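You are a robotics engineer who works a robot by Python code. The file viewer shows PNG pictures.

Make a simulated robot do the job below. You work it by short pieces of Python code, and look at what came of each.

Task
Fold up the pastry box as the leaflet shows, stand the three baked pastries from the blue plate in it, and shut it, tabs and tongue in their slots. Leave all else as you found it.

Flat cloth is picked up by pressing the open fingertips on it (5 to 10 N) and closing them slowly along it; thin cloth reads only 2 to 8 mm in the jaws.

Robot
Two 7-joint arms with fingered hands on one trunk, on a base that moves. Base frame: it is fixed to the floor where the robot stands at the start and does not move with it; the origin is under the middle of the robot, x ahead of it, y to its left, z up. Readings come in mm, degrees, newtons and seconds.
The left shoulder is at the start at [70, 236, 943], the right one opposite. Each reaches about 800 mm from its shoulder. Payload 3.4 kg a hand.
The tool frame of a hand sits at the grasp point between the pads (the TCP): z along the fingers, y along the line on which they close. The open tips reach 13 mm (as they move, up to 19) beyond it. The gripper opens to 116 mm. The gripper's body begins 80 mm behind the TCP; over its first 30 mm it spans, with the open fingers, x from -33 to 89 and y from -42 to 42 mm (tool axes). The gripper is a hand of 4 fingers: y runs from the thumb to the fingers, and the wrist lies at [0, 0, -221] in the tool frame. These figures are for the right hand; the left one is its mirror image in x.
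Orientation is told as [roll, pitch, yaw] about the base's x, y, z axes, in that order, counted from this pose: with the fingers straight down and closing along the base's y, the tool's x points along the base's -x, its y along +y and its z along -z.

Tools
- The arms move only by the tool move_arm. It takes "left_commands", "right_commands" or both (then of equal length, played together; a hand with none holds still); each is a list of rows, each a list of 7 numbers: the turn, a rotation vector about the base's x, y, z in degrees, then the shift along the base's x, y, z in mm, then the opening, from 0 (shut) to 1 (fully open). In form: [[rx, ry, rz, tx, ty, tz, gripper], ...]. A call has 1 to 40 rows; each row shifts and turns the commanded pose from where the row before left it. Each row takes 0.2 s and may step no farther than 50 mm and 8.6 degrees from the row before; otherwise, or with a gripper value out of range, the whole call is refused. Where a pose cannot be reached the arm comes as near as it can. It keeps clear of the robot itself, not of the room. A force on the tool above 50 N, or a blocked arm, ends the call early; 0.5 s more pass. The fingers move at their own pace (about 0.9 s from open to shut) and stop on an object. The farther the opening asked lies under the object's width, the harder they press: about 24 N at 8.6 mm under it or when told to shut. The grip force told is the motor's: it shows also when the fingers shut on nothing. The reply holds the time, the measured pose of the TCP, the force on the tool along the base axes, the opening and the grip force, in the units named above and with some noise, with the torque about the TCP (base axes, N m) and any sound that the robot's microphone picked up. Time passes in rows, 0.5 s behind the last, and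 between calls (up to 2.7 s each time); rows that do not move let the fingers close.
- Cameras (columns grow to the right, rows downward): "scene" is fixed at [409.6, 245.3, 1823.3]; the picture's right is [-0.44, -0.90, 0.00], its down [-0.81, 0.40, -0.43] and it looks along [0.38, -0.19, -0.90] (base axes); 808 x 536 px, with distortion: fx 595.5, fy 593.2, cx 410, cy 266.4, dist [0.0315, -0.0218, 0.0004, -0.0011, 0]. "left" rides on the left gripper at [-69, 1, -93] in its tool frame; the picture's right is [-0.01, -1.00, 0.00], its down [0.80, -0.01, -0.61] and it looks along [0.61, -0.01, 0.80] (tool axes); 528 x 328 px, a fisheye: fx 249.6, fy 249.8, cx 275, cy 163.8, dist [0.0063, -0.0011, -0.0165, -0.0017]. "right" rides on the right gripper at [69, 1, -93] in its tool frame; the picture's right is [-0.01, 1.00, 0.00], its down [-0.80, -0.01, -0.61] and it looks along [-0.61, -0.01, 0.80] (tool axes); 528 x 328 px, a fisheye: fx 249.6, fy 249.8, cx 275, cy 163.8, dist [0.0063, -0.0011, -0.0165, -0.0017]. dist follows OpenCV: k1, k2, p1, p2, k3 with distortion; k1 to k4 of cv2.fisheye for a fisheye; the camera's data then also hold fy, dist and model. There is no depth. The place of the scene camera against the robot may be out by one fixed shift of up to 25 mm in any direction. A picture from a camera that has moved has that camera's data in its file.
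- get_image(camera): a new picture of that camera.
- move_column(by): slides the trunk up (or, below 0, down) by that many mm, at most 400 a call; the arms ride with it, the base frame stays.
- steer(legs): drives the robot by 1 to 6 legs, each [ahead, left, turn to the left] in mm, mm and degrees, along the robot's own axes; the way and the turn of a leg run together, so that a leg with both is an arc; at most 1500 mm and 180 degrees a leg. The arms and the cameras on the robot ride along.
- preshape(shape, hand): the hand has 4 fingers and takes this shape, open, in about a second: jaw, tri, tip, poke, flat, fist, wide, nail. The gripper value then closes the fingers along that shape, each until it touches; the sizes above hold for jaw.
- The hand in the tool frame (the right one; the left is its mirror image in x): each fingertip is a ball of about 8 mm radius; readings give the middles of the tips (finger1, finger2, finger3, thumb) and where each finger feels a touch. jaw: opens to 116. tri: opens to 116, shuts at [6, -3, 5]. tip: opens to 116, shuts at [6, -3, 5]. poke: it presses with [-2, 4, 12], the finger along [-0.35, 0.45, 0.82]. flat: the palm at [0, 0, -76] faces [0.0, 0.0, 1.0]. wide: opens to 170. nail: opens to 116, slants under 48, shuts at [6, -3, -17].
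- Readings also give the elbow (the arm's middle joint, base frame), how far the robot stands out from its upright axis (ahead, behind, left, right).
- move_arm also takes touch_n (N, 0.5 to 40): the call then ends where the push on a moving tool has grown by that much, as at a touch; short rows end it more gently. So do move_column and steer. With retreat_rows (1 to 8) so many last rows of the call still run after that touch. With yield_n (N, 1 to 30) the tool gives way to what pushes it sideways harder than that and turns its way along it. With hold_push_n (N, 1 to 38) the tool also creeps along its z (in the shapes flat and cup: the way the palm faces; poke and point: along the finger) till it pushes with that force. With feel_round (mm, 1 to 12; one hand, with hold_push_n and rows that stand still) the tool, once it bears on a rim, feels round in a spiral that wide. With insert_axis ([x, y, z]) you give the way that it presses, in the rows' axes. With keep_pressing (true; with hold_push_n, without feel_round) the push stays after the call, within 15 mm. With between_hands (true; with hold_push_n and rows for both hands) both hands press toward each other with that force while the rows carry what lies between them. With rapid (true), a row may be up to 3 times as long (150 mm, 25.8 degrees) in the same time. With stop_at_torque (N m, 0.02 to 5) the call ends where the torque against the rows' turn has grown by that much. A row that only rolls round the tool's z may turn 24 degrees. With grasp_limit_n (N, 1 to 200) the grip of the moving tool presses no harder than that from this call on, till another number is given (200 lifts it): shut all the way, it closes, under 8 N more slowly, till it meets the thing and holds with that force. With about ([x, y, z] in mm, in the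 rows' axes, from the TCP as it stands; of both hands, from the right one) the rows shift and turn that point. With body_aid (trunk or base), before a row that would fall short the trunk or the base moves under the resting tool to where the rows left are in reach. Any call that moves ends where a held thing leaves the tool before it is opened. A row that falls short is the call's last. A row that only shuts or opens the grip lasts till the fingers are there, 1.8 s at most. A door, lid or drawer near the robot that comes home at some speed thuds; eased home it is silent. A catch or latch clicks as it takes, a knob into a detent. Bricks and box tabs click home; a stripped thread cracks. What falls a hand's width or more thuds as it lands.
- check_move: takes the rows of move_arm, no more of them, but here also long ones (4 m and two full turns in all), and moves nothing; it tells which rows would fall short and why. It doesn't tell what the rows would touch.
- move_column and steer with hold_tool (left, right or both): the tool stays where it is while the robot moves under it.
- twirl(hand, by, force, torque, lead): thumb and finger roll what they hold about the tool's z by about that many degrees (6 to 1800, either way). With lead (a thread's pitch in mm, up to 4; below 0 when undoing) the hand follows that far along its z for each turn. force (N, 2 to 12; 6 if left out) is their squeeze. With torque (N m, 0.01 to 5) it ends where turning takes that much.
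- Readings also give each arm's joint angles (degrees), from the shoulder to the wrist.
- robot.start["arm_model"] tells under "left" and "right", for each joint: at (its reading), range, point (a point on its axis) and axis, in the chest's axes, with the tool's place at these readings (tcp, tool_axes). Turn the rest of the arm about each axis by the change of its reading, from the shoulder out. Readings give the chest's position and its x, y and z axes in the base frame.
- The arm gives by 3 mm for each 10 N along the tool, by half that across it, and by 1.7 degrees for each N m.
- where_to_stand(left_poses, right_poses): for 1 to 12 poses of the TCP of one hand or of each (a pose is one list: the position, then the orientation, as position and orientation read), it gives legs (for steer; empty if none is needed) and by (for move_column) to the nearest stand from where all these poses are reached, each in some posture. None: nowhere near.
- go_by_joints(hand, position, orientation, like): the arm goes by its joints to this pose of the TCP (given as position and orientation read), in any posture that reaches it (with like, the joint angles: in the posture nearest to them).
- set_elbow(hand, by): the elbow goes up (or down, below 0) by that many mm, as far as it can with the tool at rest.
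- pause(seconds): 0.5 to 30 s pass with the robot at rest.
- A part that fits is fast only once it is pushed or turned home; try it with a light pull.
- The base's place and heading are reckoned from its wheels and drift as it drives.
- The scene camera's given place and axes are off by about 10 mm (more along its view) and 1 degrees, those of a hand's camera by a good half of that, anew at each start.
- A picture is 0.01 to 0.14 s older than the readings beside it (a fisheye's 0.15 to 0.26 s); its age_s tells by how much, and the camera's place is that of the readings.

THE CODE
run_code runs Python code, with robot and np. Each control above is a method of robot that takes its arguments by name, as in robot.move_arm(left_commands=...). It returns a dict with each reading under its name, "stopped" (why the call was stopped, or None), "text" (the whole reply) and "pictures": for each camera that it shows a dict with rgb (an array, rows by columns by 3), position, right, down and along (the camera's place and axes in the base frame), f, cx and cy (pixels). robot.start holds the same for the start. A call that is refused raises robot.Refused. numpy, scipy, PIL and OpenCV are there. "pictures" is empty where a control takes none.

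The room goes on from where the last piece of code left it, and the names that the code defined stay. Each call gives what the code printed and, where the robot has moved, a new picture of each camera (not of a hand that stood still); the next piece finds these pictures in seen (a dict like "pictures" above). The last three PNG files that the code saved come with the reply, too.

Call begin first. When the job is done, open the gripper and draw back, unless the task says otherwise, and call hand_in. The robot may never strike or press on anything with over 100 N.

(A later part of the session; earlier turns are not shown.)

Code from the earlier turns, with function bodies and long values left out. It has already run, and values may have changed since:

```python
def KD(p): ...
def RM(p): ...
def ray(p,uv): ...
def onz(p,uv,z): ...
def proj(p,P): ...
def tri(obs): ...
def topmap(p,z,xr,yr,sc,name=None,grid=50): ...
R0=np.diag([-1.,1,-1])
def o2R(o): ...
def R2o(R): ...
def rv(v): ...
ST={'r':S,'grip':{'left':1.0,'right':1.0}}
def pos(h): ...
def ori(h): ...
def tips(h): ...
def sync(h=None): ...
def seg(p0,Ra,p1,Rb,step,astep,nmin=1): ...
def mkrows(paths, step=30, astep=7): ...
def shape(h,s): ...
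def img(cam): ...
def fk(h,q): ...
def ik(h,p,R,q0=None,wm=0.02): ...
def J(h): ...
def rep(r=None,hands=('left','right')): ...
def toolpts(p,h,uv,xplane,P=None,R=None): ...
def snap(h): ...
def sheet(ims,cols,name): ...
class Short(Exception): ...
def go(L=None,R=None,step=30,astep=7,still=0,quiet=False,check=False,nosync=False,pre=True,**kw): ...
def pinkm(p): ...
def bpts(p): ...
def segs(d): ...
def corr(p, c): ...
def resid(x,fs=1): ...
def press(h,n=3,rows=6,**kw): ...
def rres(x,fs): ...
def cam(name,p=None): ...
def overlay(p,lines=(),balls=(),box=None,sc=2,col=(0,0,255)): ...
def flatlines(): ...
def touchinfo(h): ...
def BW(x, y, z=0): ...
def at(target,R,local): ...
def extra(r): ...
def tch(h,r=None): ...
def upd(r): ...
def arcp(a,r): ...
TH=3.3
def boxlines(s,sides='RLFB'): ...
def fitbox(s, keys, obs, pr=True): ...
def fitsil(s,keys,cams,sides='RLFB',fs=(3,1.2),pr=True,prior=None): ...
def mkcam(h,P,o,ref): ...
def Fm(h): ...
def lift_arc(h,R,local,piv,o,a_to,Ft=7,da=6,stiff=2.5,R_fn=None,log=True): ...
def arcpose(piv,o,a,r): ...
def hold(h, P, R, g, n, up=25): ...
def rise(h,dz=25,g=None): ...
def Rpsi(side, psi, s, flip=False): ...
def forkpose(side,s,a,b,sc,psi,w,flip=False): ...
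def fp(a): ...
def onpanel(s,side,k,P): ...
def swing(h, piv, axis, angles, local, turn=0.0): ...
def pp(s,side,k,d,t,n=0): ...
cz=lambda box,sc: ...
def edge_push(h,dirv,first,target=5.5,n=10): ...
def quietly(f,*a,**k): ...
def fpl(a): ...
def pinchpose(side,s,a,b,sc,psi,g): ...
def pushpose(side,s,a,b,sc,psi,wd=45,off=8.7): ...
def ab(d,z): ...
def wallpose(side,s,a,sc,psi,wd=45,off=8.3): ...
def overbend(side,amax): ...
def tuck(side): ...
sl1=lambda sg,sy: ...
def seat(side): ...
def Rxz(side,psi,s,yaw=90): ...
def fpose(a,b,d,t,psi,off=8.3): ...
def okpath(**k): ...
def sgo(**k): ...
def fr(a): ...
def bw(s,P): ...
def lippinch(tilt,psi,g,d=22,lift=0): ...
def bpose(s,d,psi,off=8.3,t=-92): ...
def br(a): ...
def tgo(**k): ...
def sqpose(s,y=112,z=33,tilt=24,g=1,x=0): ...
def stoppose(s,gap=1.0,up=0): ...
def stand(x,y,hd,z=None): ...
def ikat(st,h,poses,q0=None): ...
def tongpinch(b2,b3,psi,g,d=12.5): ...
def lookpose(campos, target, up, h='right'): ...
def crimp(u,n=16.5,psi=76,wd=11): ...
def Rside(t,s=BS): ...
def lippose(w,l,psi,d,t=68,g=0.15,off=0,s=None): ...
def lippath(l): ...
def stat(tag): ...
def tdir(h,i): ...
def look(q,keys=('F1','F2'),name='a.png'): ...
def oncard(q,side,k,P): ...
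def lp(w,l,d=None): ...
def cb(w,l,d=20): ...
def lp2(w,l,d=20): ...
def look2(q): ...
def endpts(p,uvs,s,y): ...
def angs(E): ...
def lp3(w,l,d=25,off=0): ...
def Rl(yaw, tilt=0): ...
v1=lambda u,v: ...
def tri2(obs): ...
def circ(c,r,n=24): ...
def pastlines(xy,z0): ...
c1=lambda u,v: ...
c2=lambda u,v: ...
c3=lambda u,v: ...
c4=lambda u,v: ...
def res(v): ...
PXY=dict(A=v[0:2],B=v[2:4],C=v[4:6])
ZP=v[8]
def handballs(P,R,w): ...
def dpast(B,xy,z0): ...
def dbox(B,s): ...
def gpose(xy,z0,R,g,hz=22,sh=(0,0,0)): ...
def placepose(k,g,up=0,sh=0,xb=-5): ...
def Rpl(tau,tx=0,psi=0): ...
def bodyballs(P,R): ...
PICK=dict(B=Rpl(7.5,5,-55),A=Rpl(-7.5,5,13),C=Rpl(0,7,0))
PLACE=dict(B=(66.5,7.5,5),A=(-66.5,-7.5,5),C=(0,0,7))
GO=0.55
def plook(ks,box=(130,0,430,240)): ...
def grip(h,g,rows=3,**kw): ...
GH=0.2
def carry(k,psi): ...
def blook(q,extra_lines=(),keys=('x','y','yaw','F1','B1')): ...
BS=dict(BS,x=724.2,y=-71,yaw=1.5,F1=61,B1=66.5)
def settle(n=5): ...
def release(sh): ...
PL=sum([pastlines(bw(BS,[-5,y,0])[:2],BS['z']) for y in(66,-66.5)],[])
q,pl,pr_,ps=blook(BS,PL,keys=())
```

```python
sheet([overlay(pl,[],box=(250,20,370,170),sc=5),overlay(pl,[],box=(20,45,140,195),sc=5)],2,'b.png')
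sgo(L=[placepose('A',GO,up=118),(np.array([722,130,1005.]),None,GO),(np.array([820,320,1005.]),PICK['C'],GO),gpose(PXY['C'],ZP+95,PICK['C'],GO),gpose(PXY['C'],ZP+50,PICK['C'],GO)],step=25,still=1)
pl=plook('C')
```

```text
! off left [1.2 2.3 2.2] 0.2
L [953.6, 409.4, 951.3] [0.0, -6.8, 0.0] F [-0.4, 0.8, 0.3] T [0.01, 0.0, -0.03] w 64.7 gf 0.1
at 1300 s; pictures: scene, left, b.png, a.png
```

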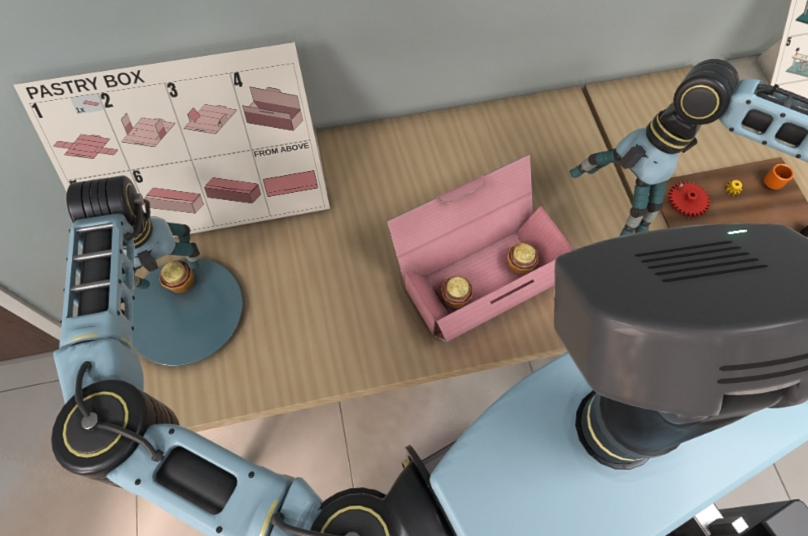

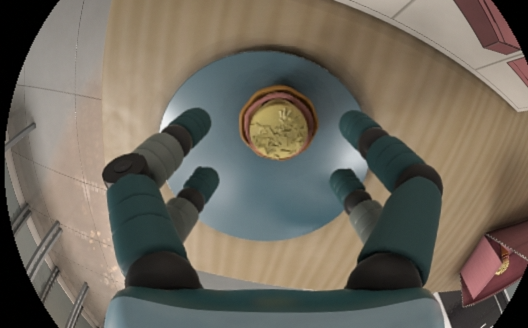

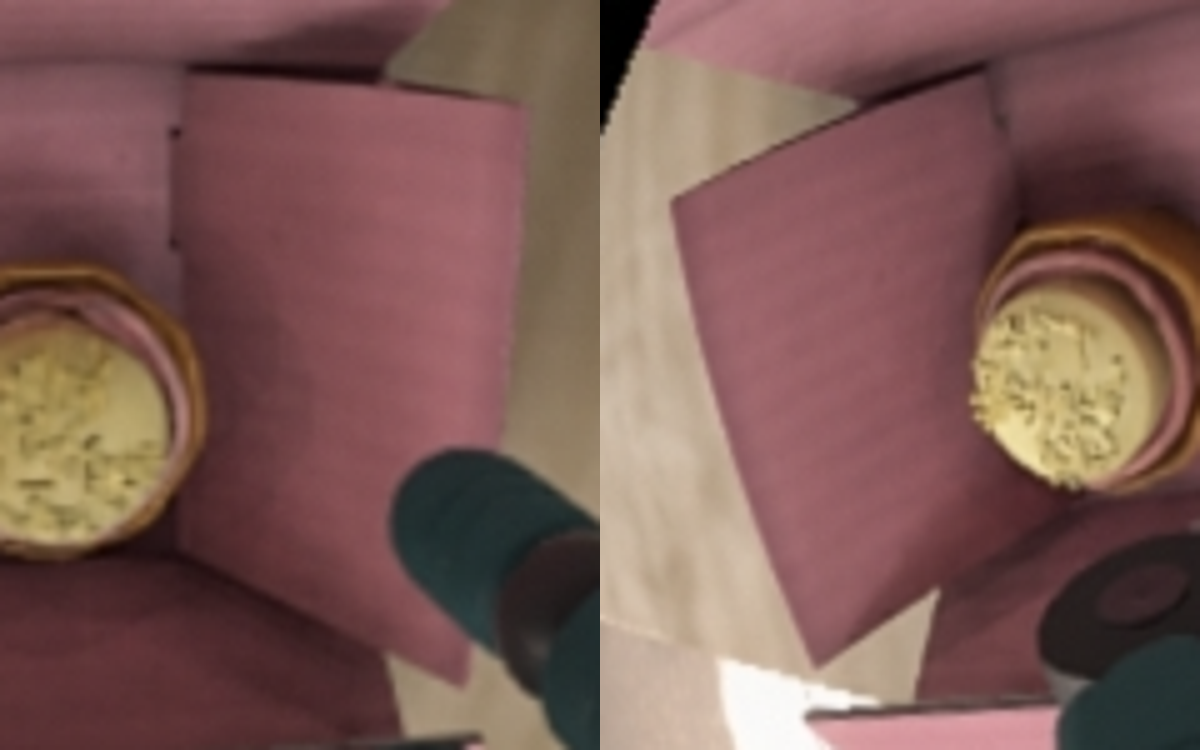

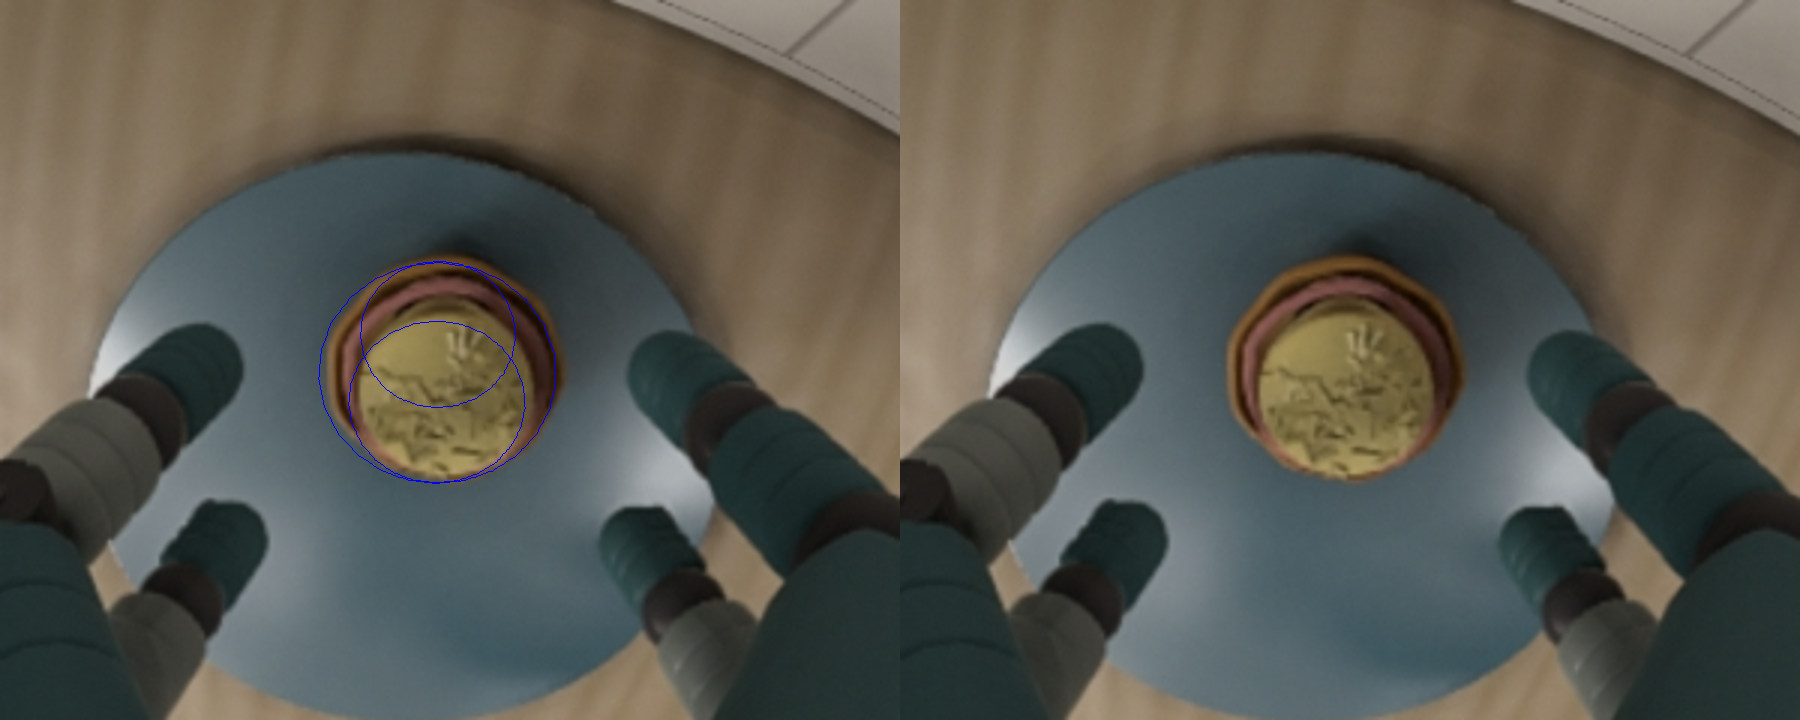

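```python
PXY['C']=PXY['C']+np.array([1.0,-1.8])
sgo(L=gpose(PXY['C'],ZP,PICK['C'],GO,hz=23.5),step=8,still=1); assert tch('left') is None
grip('left',GH,4,grasp_limit_n=4); PK=pos('left').copy()
assert 28<ST['r']['left_grip_width']<42
go(L=(pos('left')+[0,0,14],None,None),step=4,still=3); print(tch('left'))
PLACE['C']=(-0.3,0,7)
sgo(L=carry('C',0),step=20,astep=5,still=2); print(tch('left'),J('left'))
sgo(L=placepose('C',GH,up=58),step=10,still=1)
q,pl,pr_,ps=blook(BS,PL,keys=())
```

```text
L [952.9, 403.8, 900.7] [0.2, -6.8, 0.0] F [0.0, 0.9, -0.6] T [0.01, -0.01, 0.04] w 64.7 gf 0.1
L [952.9, 403.9, 900.5] [0.2, -6.8, 0.0] F [0.04, -0.15, -0.04] T [-0.01, 0.01, 0.04] w 34.6 gf 2.4
  touch [[4.0, -5.0, -1.0], [-5.0, -5.0, 0.0], [-3.0, 5.0, -1.0], [4.0, 5.0, -2.0]] []
L [952.7, 402.2, 914.3] [0.2, -6.8, 0.0] F [-0.02, 0.2, -0.59] T [-0.01, -0.01, 0.0] w 34.6 gf 3.8
[[3.0, -7.0, -2.0], [-4.0, -5.0, -0.0], [-2.0, 6.0, -1.0], [3.0, 5.0, -1.0]]
L [717.6, -70.5, 993.9] [0.0, -6.7, 1.1] F [0.73, -0.67, -0.69] T [-0.01, 0.0, -0.01] w 34.1 gf 2.6
[[2.0, -7.0, -0.0], [-5.0, -6.0, 0.0], [-4.0, 5.0, -1.0], [4.0, 5.0, -3.0]] [84.1, -6.3, -88.3, 90.0, -102.8, 92.9, 4.9]
L [718.7, -71.8, 947.7] [-0.1, -6.7, 1.1] F [1.1, 0.3, -1.0] T [-0.02, -0.03, 0.0] w 33.2 gf 3.3
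at 1316 s; pictures: scene, left, a.png
```

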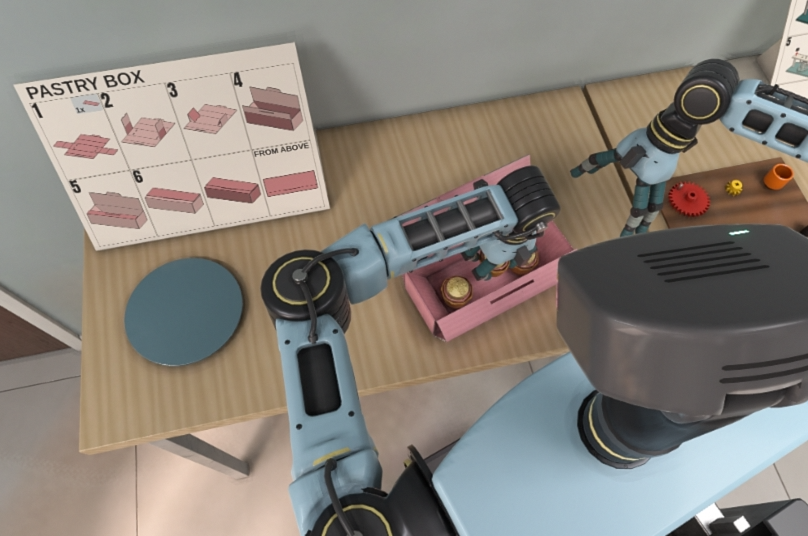

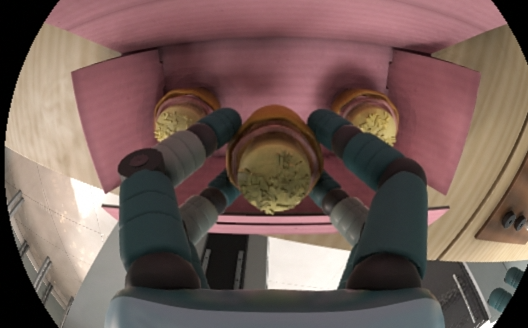

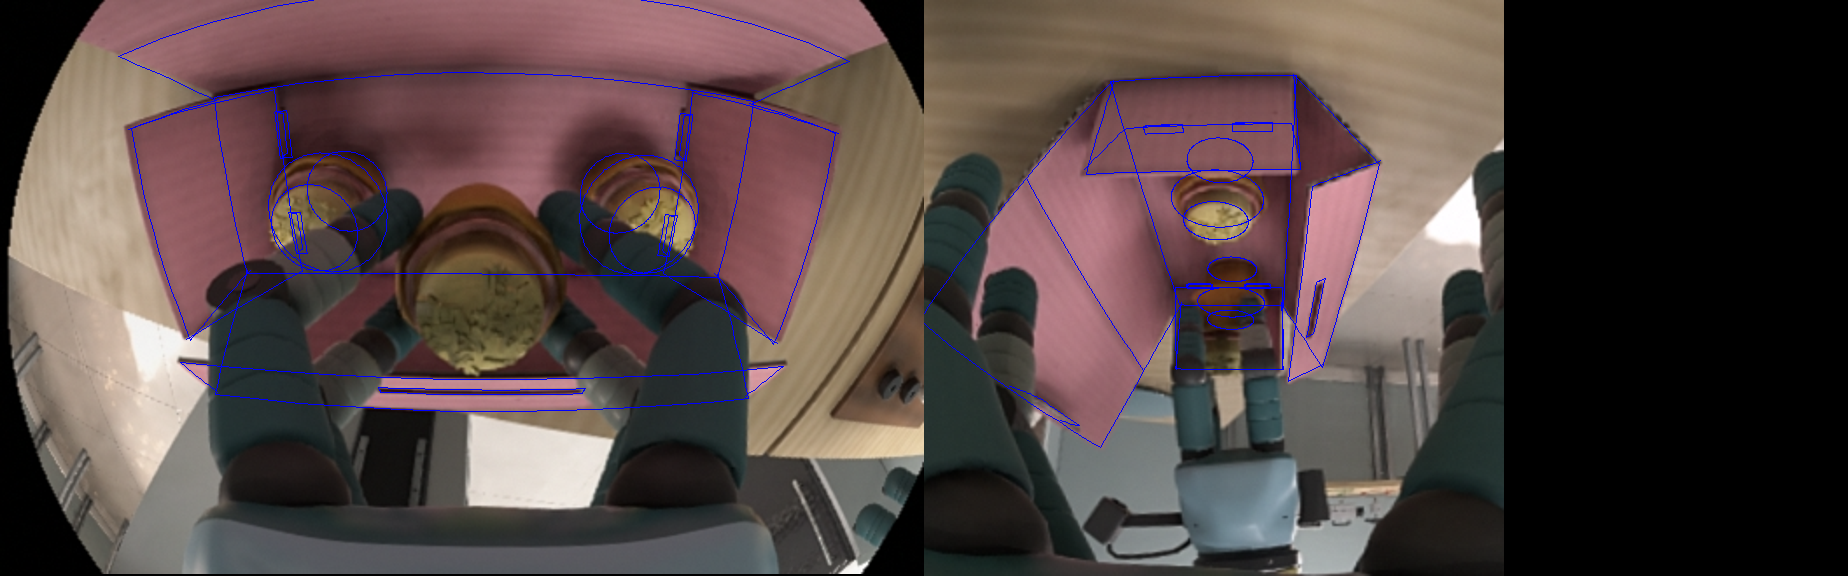

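```python
sgo(L=placepose('C',GH,up=8),step=6,still=1); sgo(L=placepose('C',GH,up=2),step=2,still=4); print(tch('left'))
if Fm('left')[2]<0.1: settle(6)
assert Fm('left')[2]>0.05
P=pos('left').copy(); c=placepose('C',0)[0]; P[:2]=0.5*(P[:2]+c[:2])
go(L=(P,None,0.37),still=3,quiet=True); print(Fm('left'),tch('left'),ST['r']['left_grip_width'])
go(L=(P+[0,0,4],None,0.43),still=3,quiet=True); print(Fm('left'),tch('left'),ST['r']['left_grip_width'])
go(L=(P+[0,0,30],None,0.43),step=4,quiet=True); go(L=(P+[0,0,105],None,0.43),step=15,still=1); go(L=(P+[0,0,105],None,1.0),still=3,quiet=True)
PL=sum([pastlines(bw(BS,[-5,y,0])[:2],BS['z']) for y in(66,0,-66.5)],[])
q,pl,pr_,ps=blook(BS,PL,keys=())
```

```text
L [719.2, -69.3, 897.0] [-0.1, -6.8, 1.1] F [0.4, 1.5, -0.3] T [0.02, -0.01, 0.01] w 33.1 gf 3.4
L [718.9, -72.0, 892.3] [-0.1, -6.7, 1.1] F [-0.23, -0.02, -0.69] T [0.01, 0.0, 0.0] w 32.4 gf 3.5
[[3.0, -6.0, -0.0], [-3.0, -7.0, 0.0], [-2.0, 6.0, -2.0], [4.0, 5.0, -2.0]]
[718.3 -73.1 892.1] [-0.05 -0.18 -0.33] 33.2 None
[720.3 -73.9 890. ] [ 0.02  0.   -0.6 ] 33.1 None
[717.3 -72.8 889.3] [ 0.61 -0.16  0.99] 33.2 None
[-0.01  0.43 -0.14] None 42.7
[-0.18 -0.04  0.18] None 49.4
  ! off left [0.  2.3 2.2] 0.0
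L [718.0, -69.8, 996.5] [-0.1, -6.8, 1.1] F [-0.7, 1.0, -0.8] T [-0.02, 0.0, -0.02] w 49.5 gf 0.0
at 1333 s; pictures: scene, left, a.png
```

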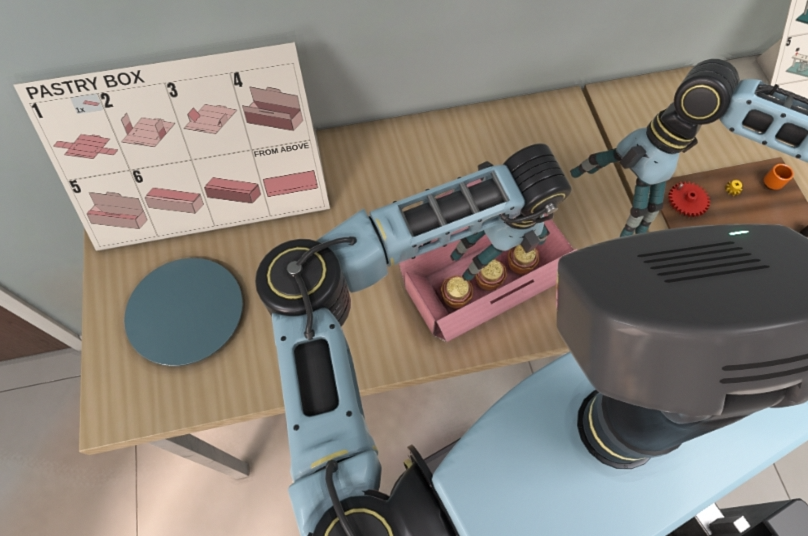

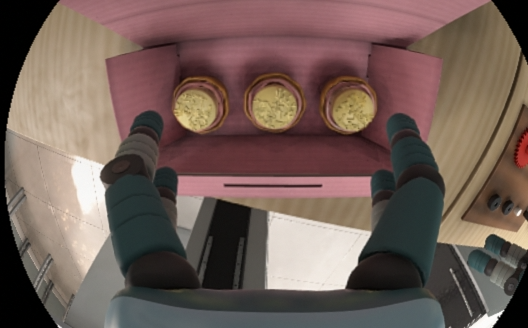

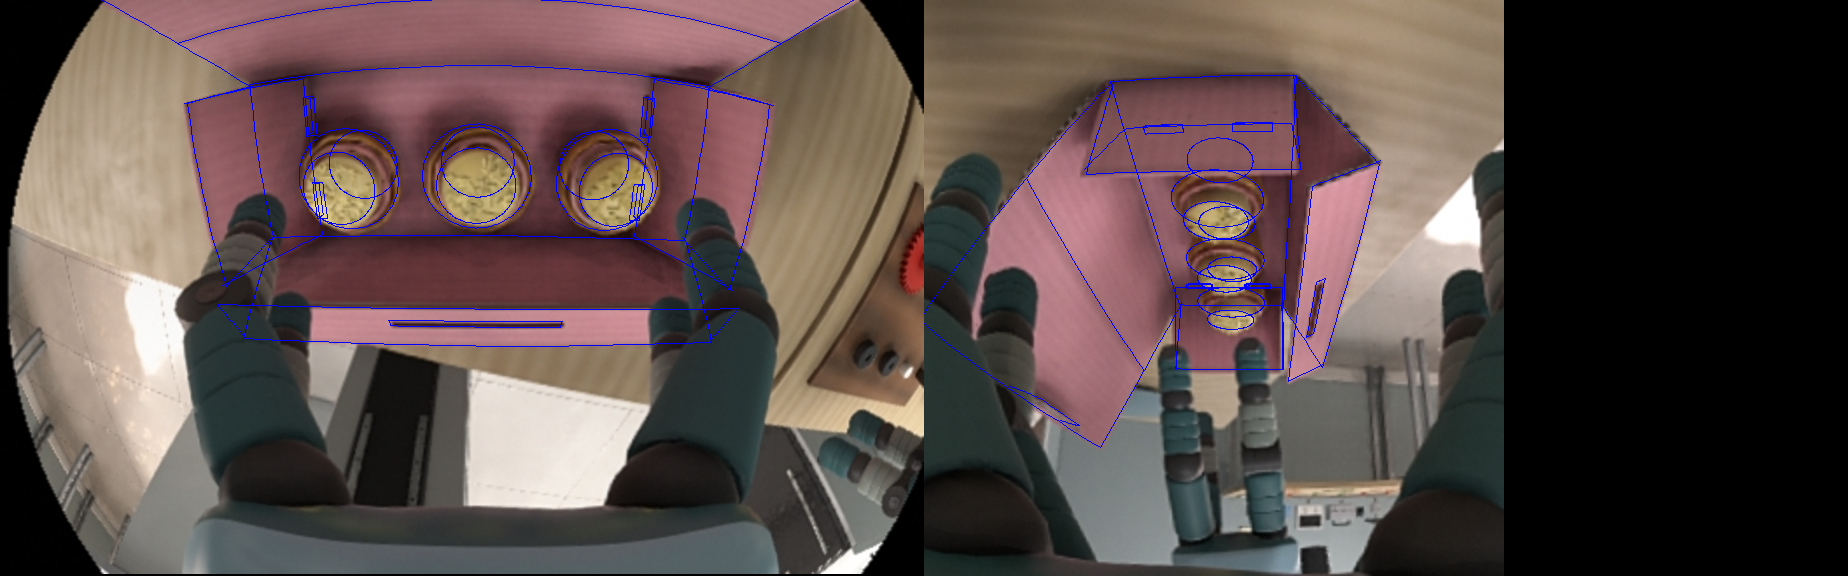

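```python
def lidpose(w,l,psi,d,t=74,g=0.15,off=0,s=None):
    # the rear pair of tips on the lid's outer face; psi = wrist's elevation seen from the back
    s=s or BS; R=Rxz('B',psi,s); c=pp(dict(s,B1=w,B2=l),'B',2,d,t,-TH-8-off); return (at(c,R,[0,-(g*58+8),5]),R,g)
Lp=[sqpose(BS,185,110,45),sqpose(BS,175,60,24),sqpose(BS,150,31),sqpose(BS,118,31)]
Rp=[stoppose(BS,30,60),stoppose(BS,1.5,9),lidpose(91,0,80,70,off=10),lidpose(91,70,85,68),lidpose(91,45,85,68,-70),lidpose(91,90,90,66,-70),lidpose(50,115,90,25,-70)]
for st in (stand(269,15,2.2,1232),stand(285,15,-4,1232)):
    ikat(st,'left',Lp,q0=[32,38,-54,87,-66,53,-165]); ikat(st,'right',Rp,q0=[80,70,-82,110,105,-78,-140]); print()
print(ST['r']['chest position'])
```

```text
left [  47.   50.  -55.  104.  -81.   66. -143.] err 0.0 margin 29 wrist [ 715.  273. 1131.]
  left [  29.   44.  -45.   90.  -64.   60. -172.] err 0.0 margin 0 wrist [ 714.  309. 1014.]
  left [  24.   36.  -40.   86.  -72.   62. -172.] err 0.0 margin 0 wrist [715. 284. 985.]
  left [  26.   32.  -43.   86.  -75.   60. -169.] err 0.0 margin 3 wrist [716. 252. 985.]
  right [  75.   70.  -88.  103.   93.  -74. -148.] err 0.0 margin 24 wrist [ 731. -309. 1149.]
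  right [  71.   65.  -90.  101.   88.  -67. -145.] err 0.0 margin 27 wrist [ 730. -281. 1098.]
  right [  89.   11.  -89.   65.   97.  -96. -125.] err 0.0 margin 19 wrist [ 812.    5. 1232.]
  right [  86.   22.  -92.   96.   91.  -88. -106.] err 0.0 margin 27 wrist [ 712.    3. 1194.]
  right [  88.   47.  -90.  105.   92.  -91. -121.] err 0.0 margin 24 wrist [ 735. -141. 1217.]
  right [  83.   51.  -94.  115.   82.  -84. -115.] err 0.0 margin 29 wrist [ 691. -142. 1171.]
  right [  83.   39.  -93.   89.   85.  -83. -129.] err 0.0 margin 32 wrist [ 785. -139. 1161.]

  left [  39.   64.  -50.  114.  -78.   59. -141.] err 0.0 margin 30 wrist [ 715.  273. 1131.]
  left [  14.   54.  -34.  101.  -62.   56. -172.] err 0.0 margin 0 wrist [ 714.  309. 1014.]
  left [  13.   46.  -34.   97.  -69.   57. -172.] err 0.0 margin 0 wrist [715. 284. 985.]
  left [  15.   42.  -37.   97.  -73.   54. -168.] err 0.0 margin 4 wrist [716. 252. 985.]
  right [  76.   62.  -88.  101.   92.  -75. -148.] err 0.0 margin 24 wrist [ 731. -309. 1149.]
  right [  72.   56.  -91.   99.   87.  -69. -145.] err 0.0 margin 27 wrist [ 730. -281. 1098.]
  right [  89.    2.  -89.   60.   97.  -97. -127.] err 0.0 margin 18 wrist [ 812.    5. 1232.]
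  right [  85.   14.  -92.   92.   90.  -89. -107.] err 0.0 margin 26 wrist [ 712.    3. 1194.]
  right [  87.   38.  -90.  102.   92.  -92. -122.] err 0.0 margin 23 wrist [ 735. -141. 1217.]
  right [  83.   43.  -94.  112.   82.  -84. -116.] err 0.0 margin 31 wrist [ 691. -142. 1171.]
  right [  83.   31.  -93.   86.   84.  -83. -130.] err 0.0 margin 32 wrist [ 785. -139. 1161.]

[354.1, 42.3, 1233.2]
at 1333 s; pictures: none, as the robot has not moved
```

```python
sgo(L=[(np.array([718,-70,1015.]),None,1.0),(np.array([725,120,1020.]),None,1.0),(np.array([740,200,1030.]),rv([-25,0,0])@rv([0,0,-60])@R0,1.0)])
r=upd(robot.steer(legs=[[-82,-29,0]],hold_tool='both')); sync('left'); sync('right'); rep(r); print(r['robot x, y, heading'],extra(r))
shape('left','wide')
sgo(L=[sqpose(BS,185,110,45),sqpose(BS,178,60,24)],R=[stoppose(BS,40,90),stoppose(BS,25,25)]); print(J('left'),J('right'))
pl=cam('left',snap('left')); pr_=cam('right',img('right')); ps=cam('scene',img('scene'))
q=fitsil(BS,['x','y','yaw','F1','B1'],[pl,pr_,ps])
sheet([overlay(pl,boxlines(q),sc=1.7),overlay(pr_,boxlines(q),sc=1.7)],2,'a.png')
```

```text
L [740.7, 200.5, 1029.0] [-13.0, -21.7, -57.2] F [-0.2, -1.0, 0.1] T [0.0, 0.03, -0.01] w 115.5 gf 0.1
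L [741.2, 200.4, 1028.8] [-13.0, -21.5, -57.0] F [0.1, 0.2, 0.4] T [0.02, 0.0, -0.02] w 115.5 gf 0.1
R [705.7, -264.6, 1007.8] [0.0, -20.1, 90.9] F [-0.2, -0.6, 0.4] T [0.03, 0.01, 0.01] w 116.0 gf 0.1
[272.3, 14.9, 1.9] []
left wide [[-18.7, 92.8, -11.9], [18.6, 94.2, -13.1], [18.2, -93.1, -12.2], [-19.0, -91.8, -12.6]] 167.0
L [718.9, 108.0, 922.8] [0.5, -66.0, -89.1] F [-0.3, 1.1, 0.8] T [0.0, 0.01, 0.0] w 166.5 gf 0.0
R [728.3, -260.1, 897.1] [-0.1, -12.1, 91.3] F [-0.2, -0.6, 0.8] T [0.03, 0.02, -0.01] w 17.5 gf 0.0
[26.1, 44.8, -42.9, 91.7, -64.7, 60.6, -172.4] [70.5, 68.8, -88.2, 102.7, 89.7, -68.7, -147.3]
{'x': 727.1, 'y': -68.9, 'yaw': 1.3, 'F1': 60.8, 'B1': 68.0} med 1.46
at 1344 s; pictures: scene, right, left, a.png
```

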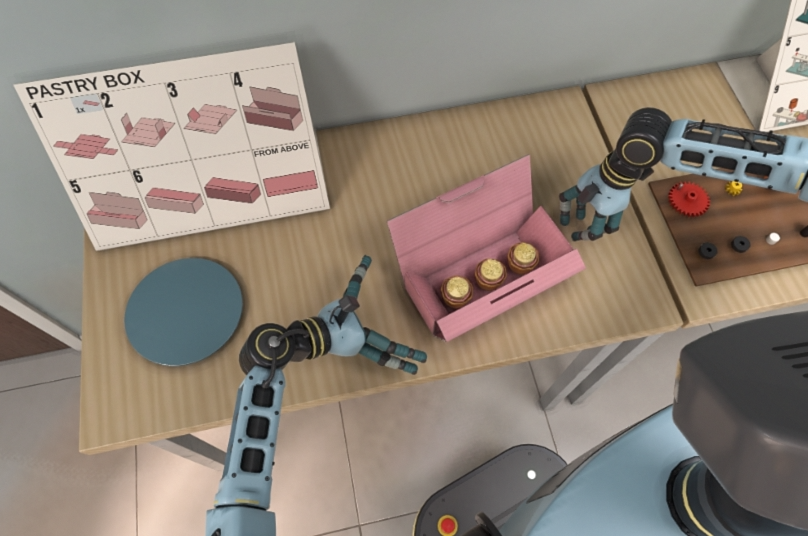

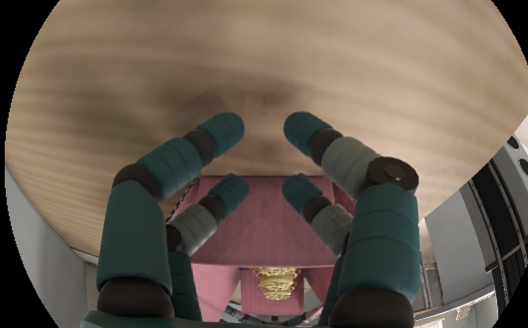

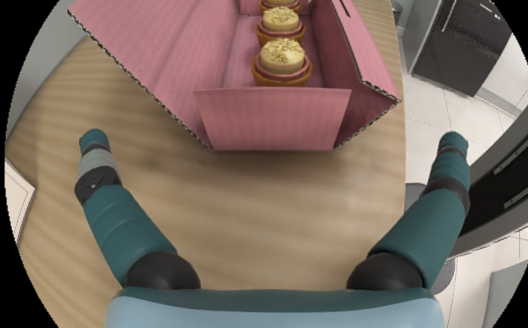

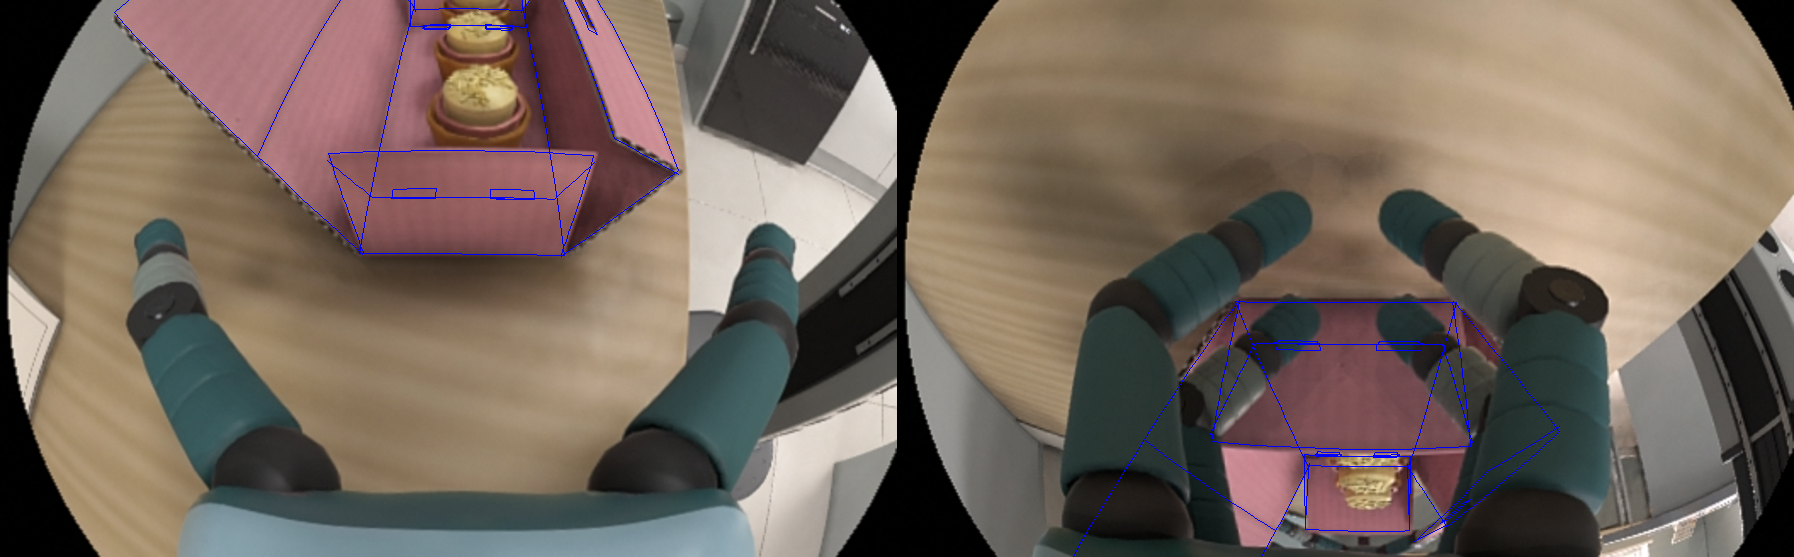

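```python
BS=fitsil(q,['x','y','yaw','F1','B1'],[pl,pr_])
sgo(R=stoppose(BS,8,10),step=8,quiet=True); sgo(R=stoppose(BS,2.0,9.5),step=3,still=2); print(tch('right'))
sgo(L=[sqpose(BS,150,32,x=-3.5)],step=12,quiet=True); sgo(L=sqpose(BS,126,31,x=-3.5),step=5,still=2); print(tch('left'),Fm('right'))
pl=cam('left',snap('left')); pr_=cam('right',img('right')); bl=[(np.array(t),8) for t in tips('left')]
sheet([overlay(pl,boxlines(BS),bl,sc=1.7),overlay(pr_,boxlines(BS),sc=1.7)],2,'a.png')
```

```text
{'x': 728.0, 'y': -68.5, 'yaw': 2.3, 'F1': 61.4, 'B1': 68.5} med 1.32
R [733.6, -234.1, 881.5] [-0.2, -12.0, 92.3] F [-0.5, 0.26, -0.25] T [0.0, 0.01, -0.04] w 17.5 gf 0.2
None
L [719.6, 59.4, 894.4] [0.1, -66.1, -87.9] F [-0.13, 0.17, 0.02] T [0.01, 0.0, 0.01] w 166.5 gf 0.1
None [ 0.04 -0.03  0.12]
at 1349 s; pictures: scene, right, left, a.png
```

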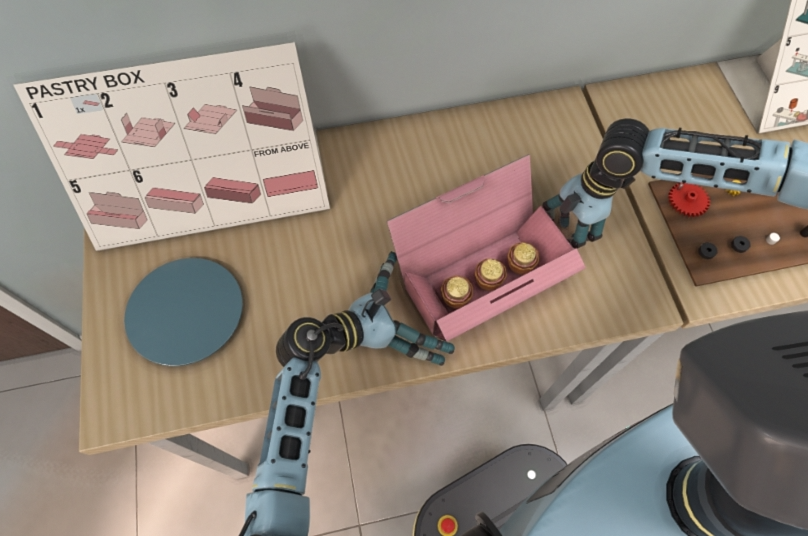

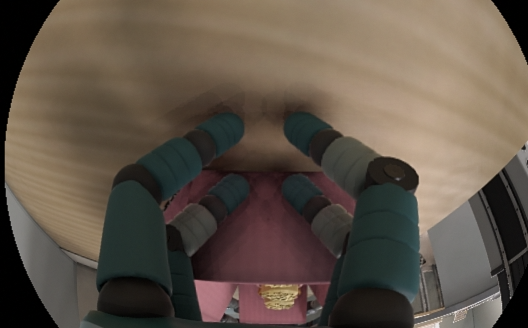

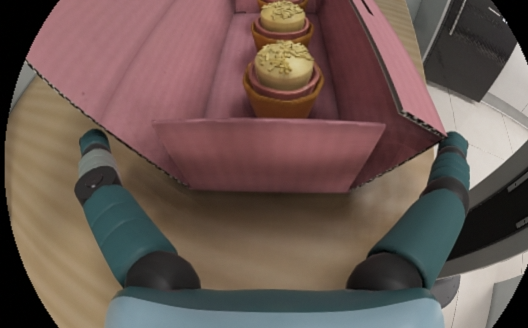

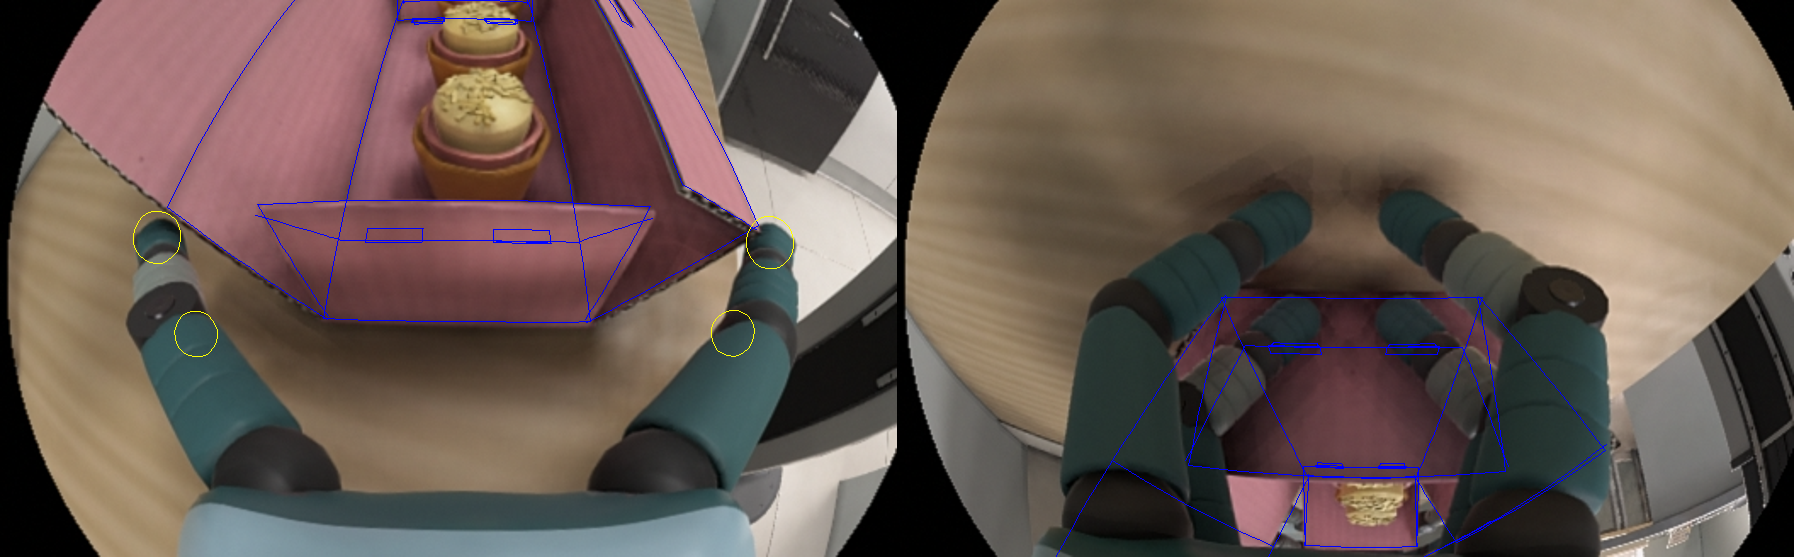

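```python
def lstat(tag): print(tag,pos('left'),'F',Fm('left'),'w',ST['r']['left_grip_width'],ST['r']['left_gripper_force'],[t is not None for t in (tch('left') or [])],'| R',Fm('right'))
first=True
for y,g,x in ((123.5,0.92,-3),(121,0.83,-2),(119,0.74,-1),(118,0.68,0),(118,0.5,0)):
    P=sqpose(BS,y,31,g=g,x=x)
    try: go(L=P,step=3,still=3,quiet=True,grasp_limit_n=18)
    except Short:
        if 'held thing' not in str(ST['last'].get('stopped')): raise
        go(L=P,step=3,still=3,quiet=True,grasp_limit_n=18)
    lstat((y,g))
    if abs(Fm('left')[1])>10: break
pl=cam('left',snap('left')); pr_=cam('right',img('right')); bl=[(np.array(t),8) for t in tips('left')]; q=dict(BS,F1=91,B1=91)
sheet([overlay(pl,boxlines(q),bl,sc=1.7),overlay(pr_,boxlines(q),sc=1.7)],2,'a.png')
print(np.round([(np.array(t)-bw(BS,[0,0,0]))@rv([0,0,BS['yaw']]) for t in tips('left')],1).tolist())
```

```text
(123.5, 0.92) [720.5  58.  894.6] F [0.17 1.33 0.14] w 150.3 0.2 [True, False, False, True] | R [-0.13 -0.64  0.05]
(121, 0.83) [722.7  57.  894.3] F [-0.05  3.72  0.98] w 126.2 1.2 [True, False, False, True] | R [ 0.45 -2.37  0.15]
(119, 0.74) [721.   51.8 895.2] F [-0.23  3.8  -0.12] w 126.8 1.1 [True, False, False, True] | R [ 0.36 -3.88 -0.37]
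(118, 0.68) [722.5  53.5 894.8] F [-0.52  2.81  2.19] w 110.3 0.6 [True, True, True, True] | R [ 0.01 -2.88  0.34]
(118, 0.5) [722.9  53.1 894.5] F [-1.    3.32  1.87] w 107.5 18.0 [True, True, True, True] | R [ 0.11 -3.13 -0.53]
[[62.1, 107.8, 46.9], [58.2, 123.6, 12.4], [-59.1, 124.5, 12.0], [-58.5, 109.1, 46.0]]
at 1357 s; pictures: scene, left, a.png
```

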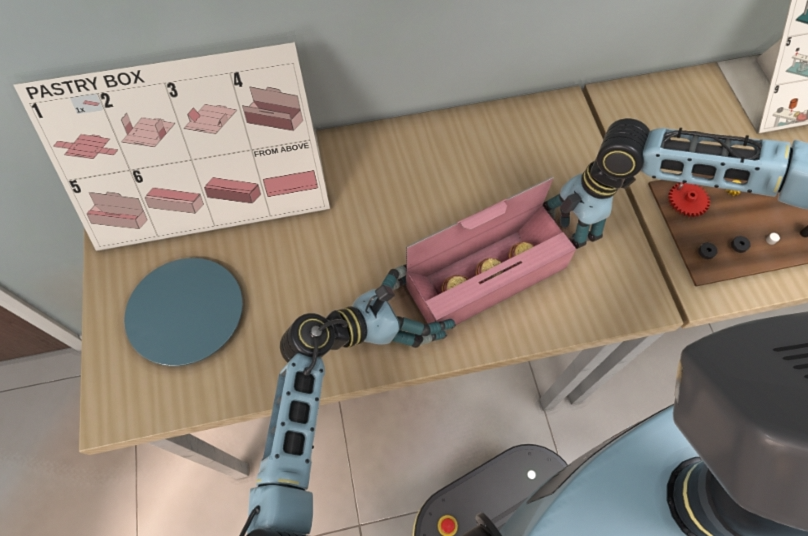

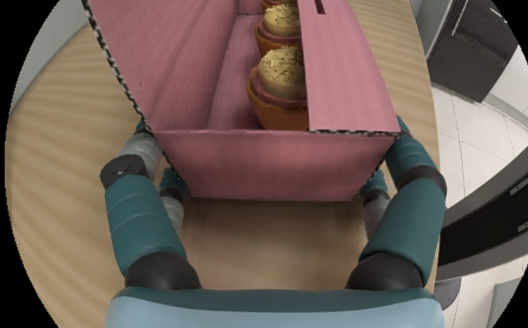

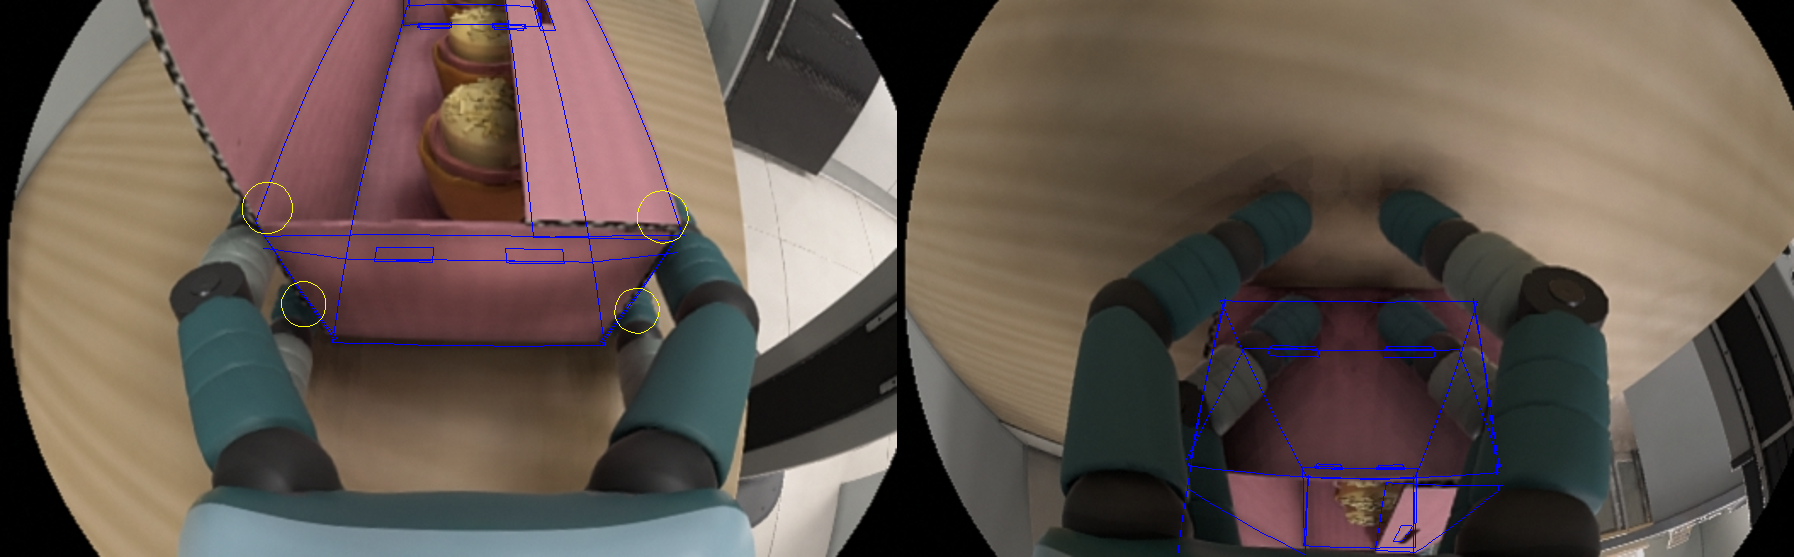

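```python
sgo(R=[stoppose(BS,15,12),stoppose(BS,45,90)],step=12,quiet=True)
sgo(R=(np.array([750,-225,1050.]),Rside(20),0.15),quiet=True)
pl=cam('left',snap('left')); pr_=cam('right',img('right'))
BS=fitsil(dict(BS,y=-71,F1=91,B1=91),['x','y','yaw','F1','B1','B2'],[pl,pr_])
sheet([overlay(pl,boxlines(BS),sc=1.7),overlay(pr_,boxlines(BS),sc=1.7)],2,'a.png'); lstat('')
```

```text
{'x': 728.4, 'y': -72.6, 'yaw': 1.1, 'F1': 89.7, 'B1': 91.1, 'B2': 0.5} med 1.53
 [723.8  51.  894.6] F [0.6 0.7 3.2] w 108.0 17.7 [True, True, True, True] | R [-0.1  0.1  0.6]
at 1361 s; pictures: scene, right, a.png
```

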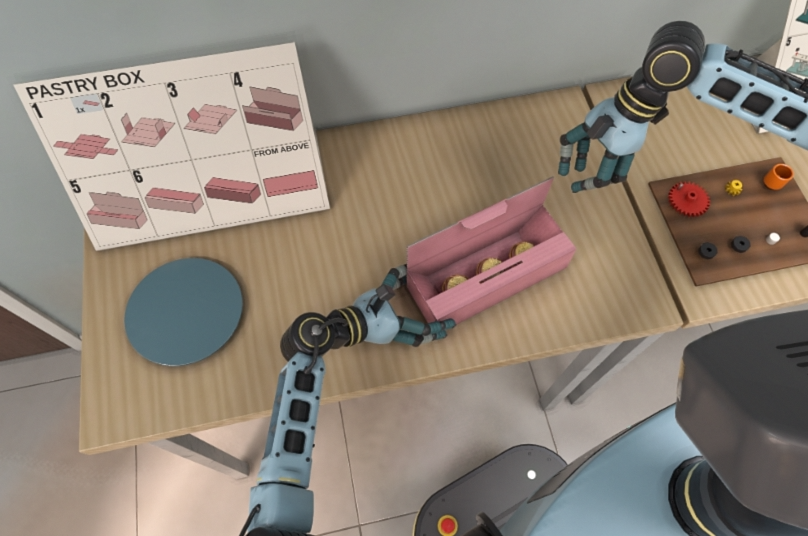

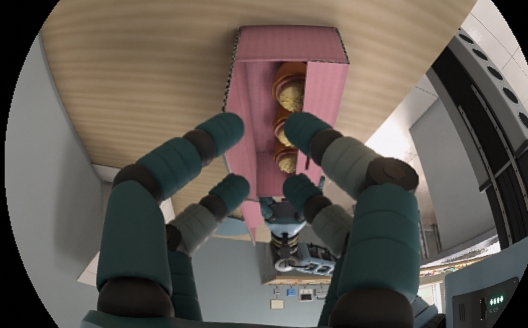

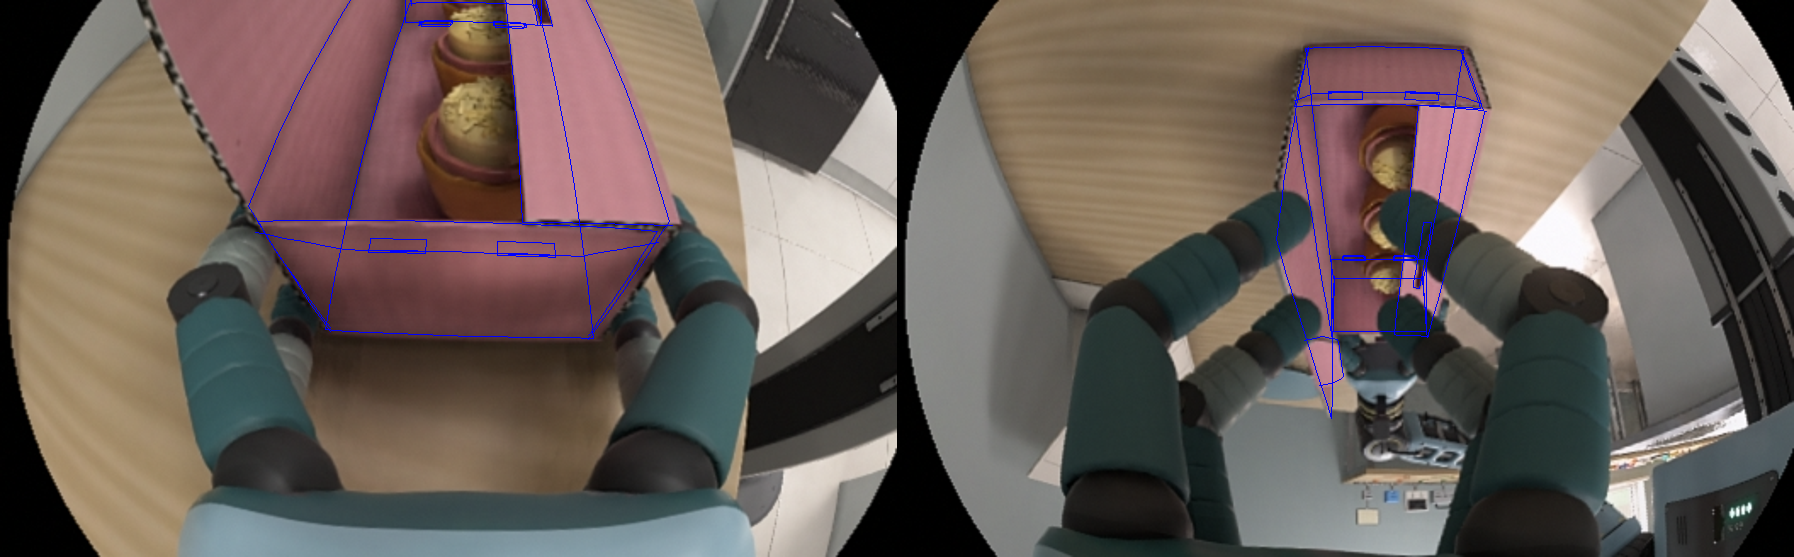

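```python
BS=dict(BS,x=727.6,y=-71.6,yaw=1.3,F1=90.7,B1=91,B2=0)
st=lidpose(91,0,80,70,off=6)
def lidpath(l): return lidpose(91,l,np.interp(l,[0,70],[80,84]),np.interp(l,[0,45,70],[70,65,64]))
pth=[(np.array([770,-150,1062.]),Rxz('B',85,BS),0.15),(st[0]+[0,0,48],st[1],0.15),st]
assert okpath(R=pth+[lidpath(l) for l in(0,25,50,70)])
sgo(R=pth[:2],quiet=True); sgo(R=st,step=8,still=2); print(tch('right'))
pr_=cam('right',snap('right')); ps=cam('scene',img('scene')); bl=[(np.array(t),8) for t in tips('right')]
sheet([overlay(pr_,boxlines(BS),bl,sc=1.7)],1,'a.png'); print([oncard(BS,'B',2,t) for t in tips('right')])
```

```text
R [773.4, 3.8, 1012.9] [9.9, 0.1, 91.3] F [-0.32, 0.09, -0.44] T [0.01, -0.02, 0.01] w 17.8 gf 0.0
None
[array([75.5, 54.8, 15.5]), array([75.2, 93.3, 15.7]), array([ 69. ,  93.6, -16.7]), array([ 70.1,  54.6, -18.2])]
at 1366 s; pictures: scene, right, a.png
```

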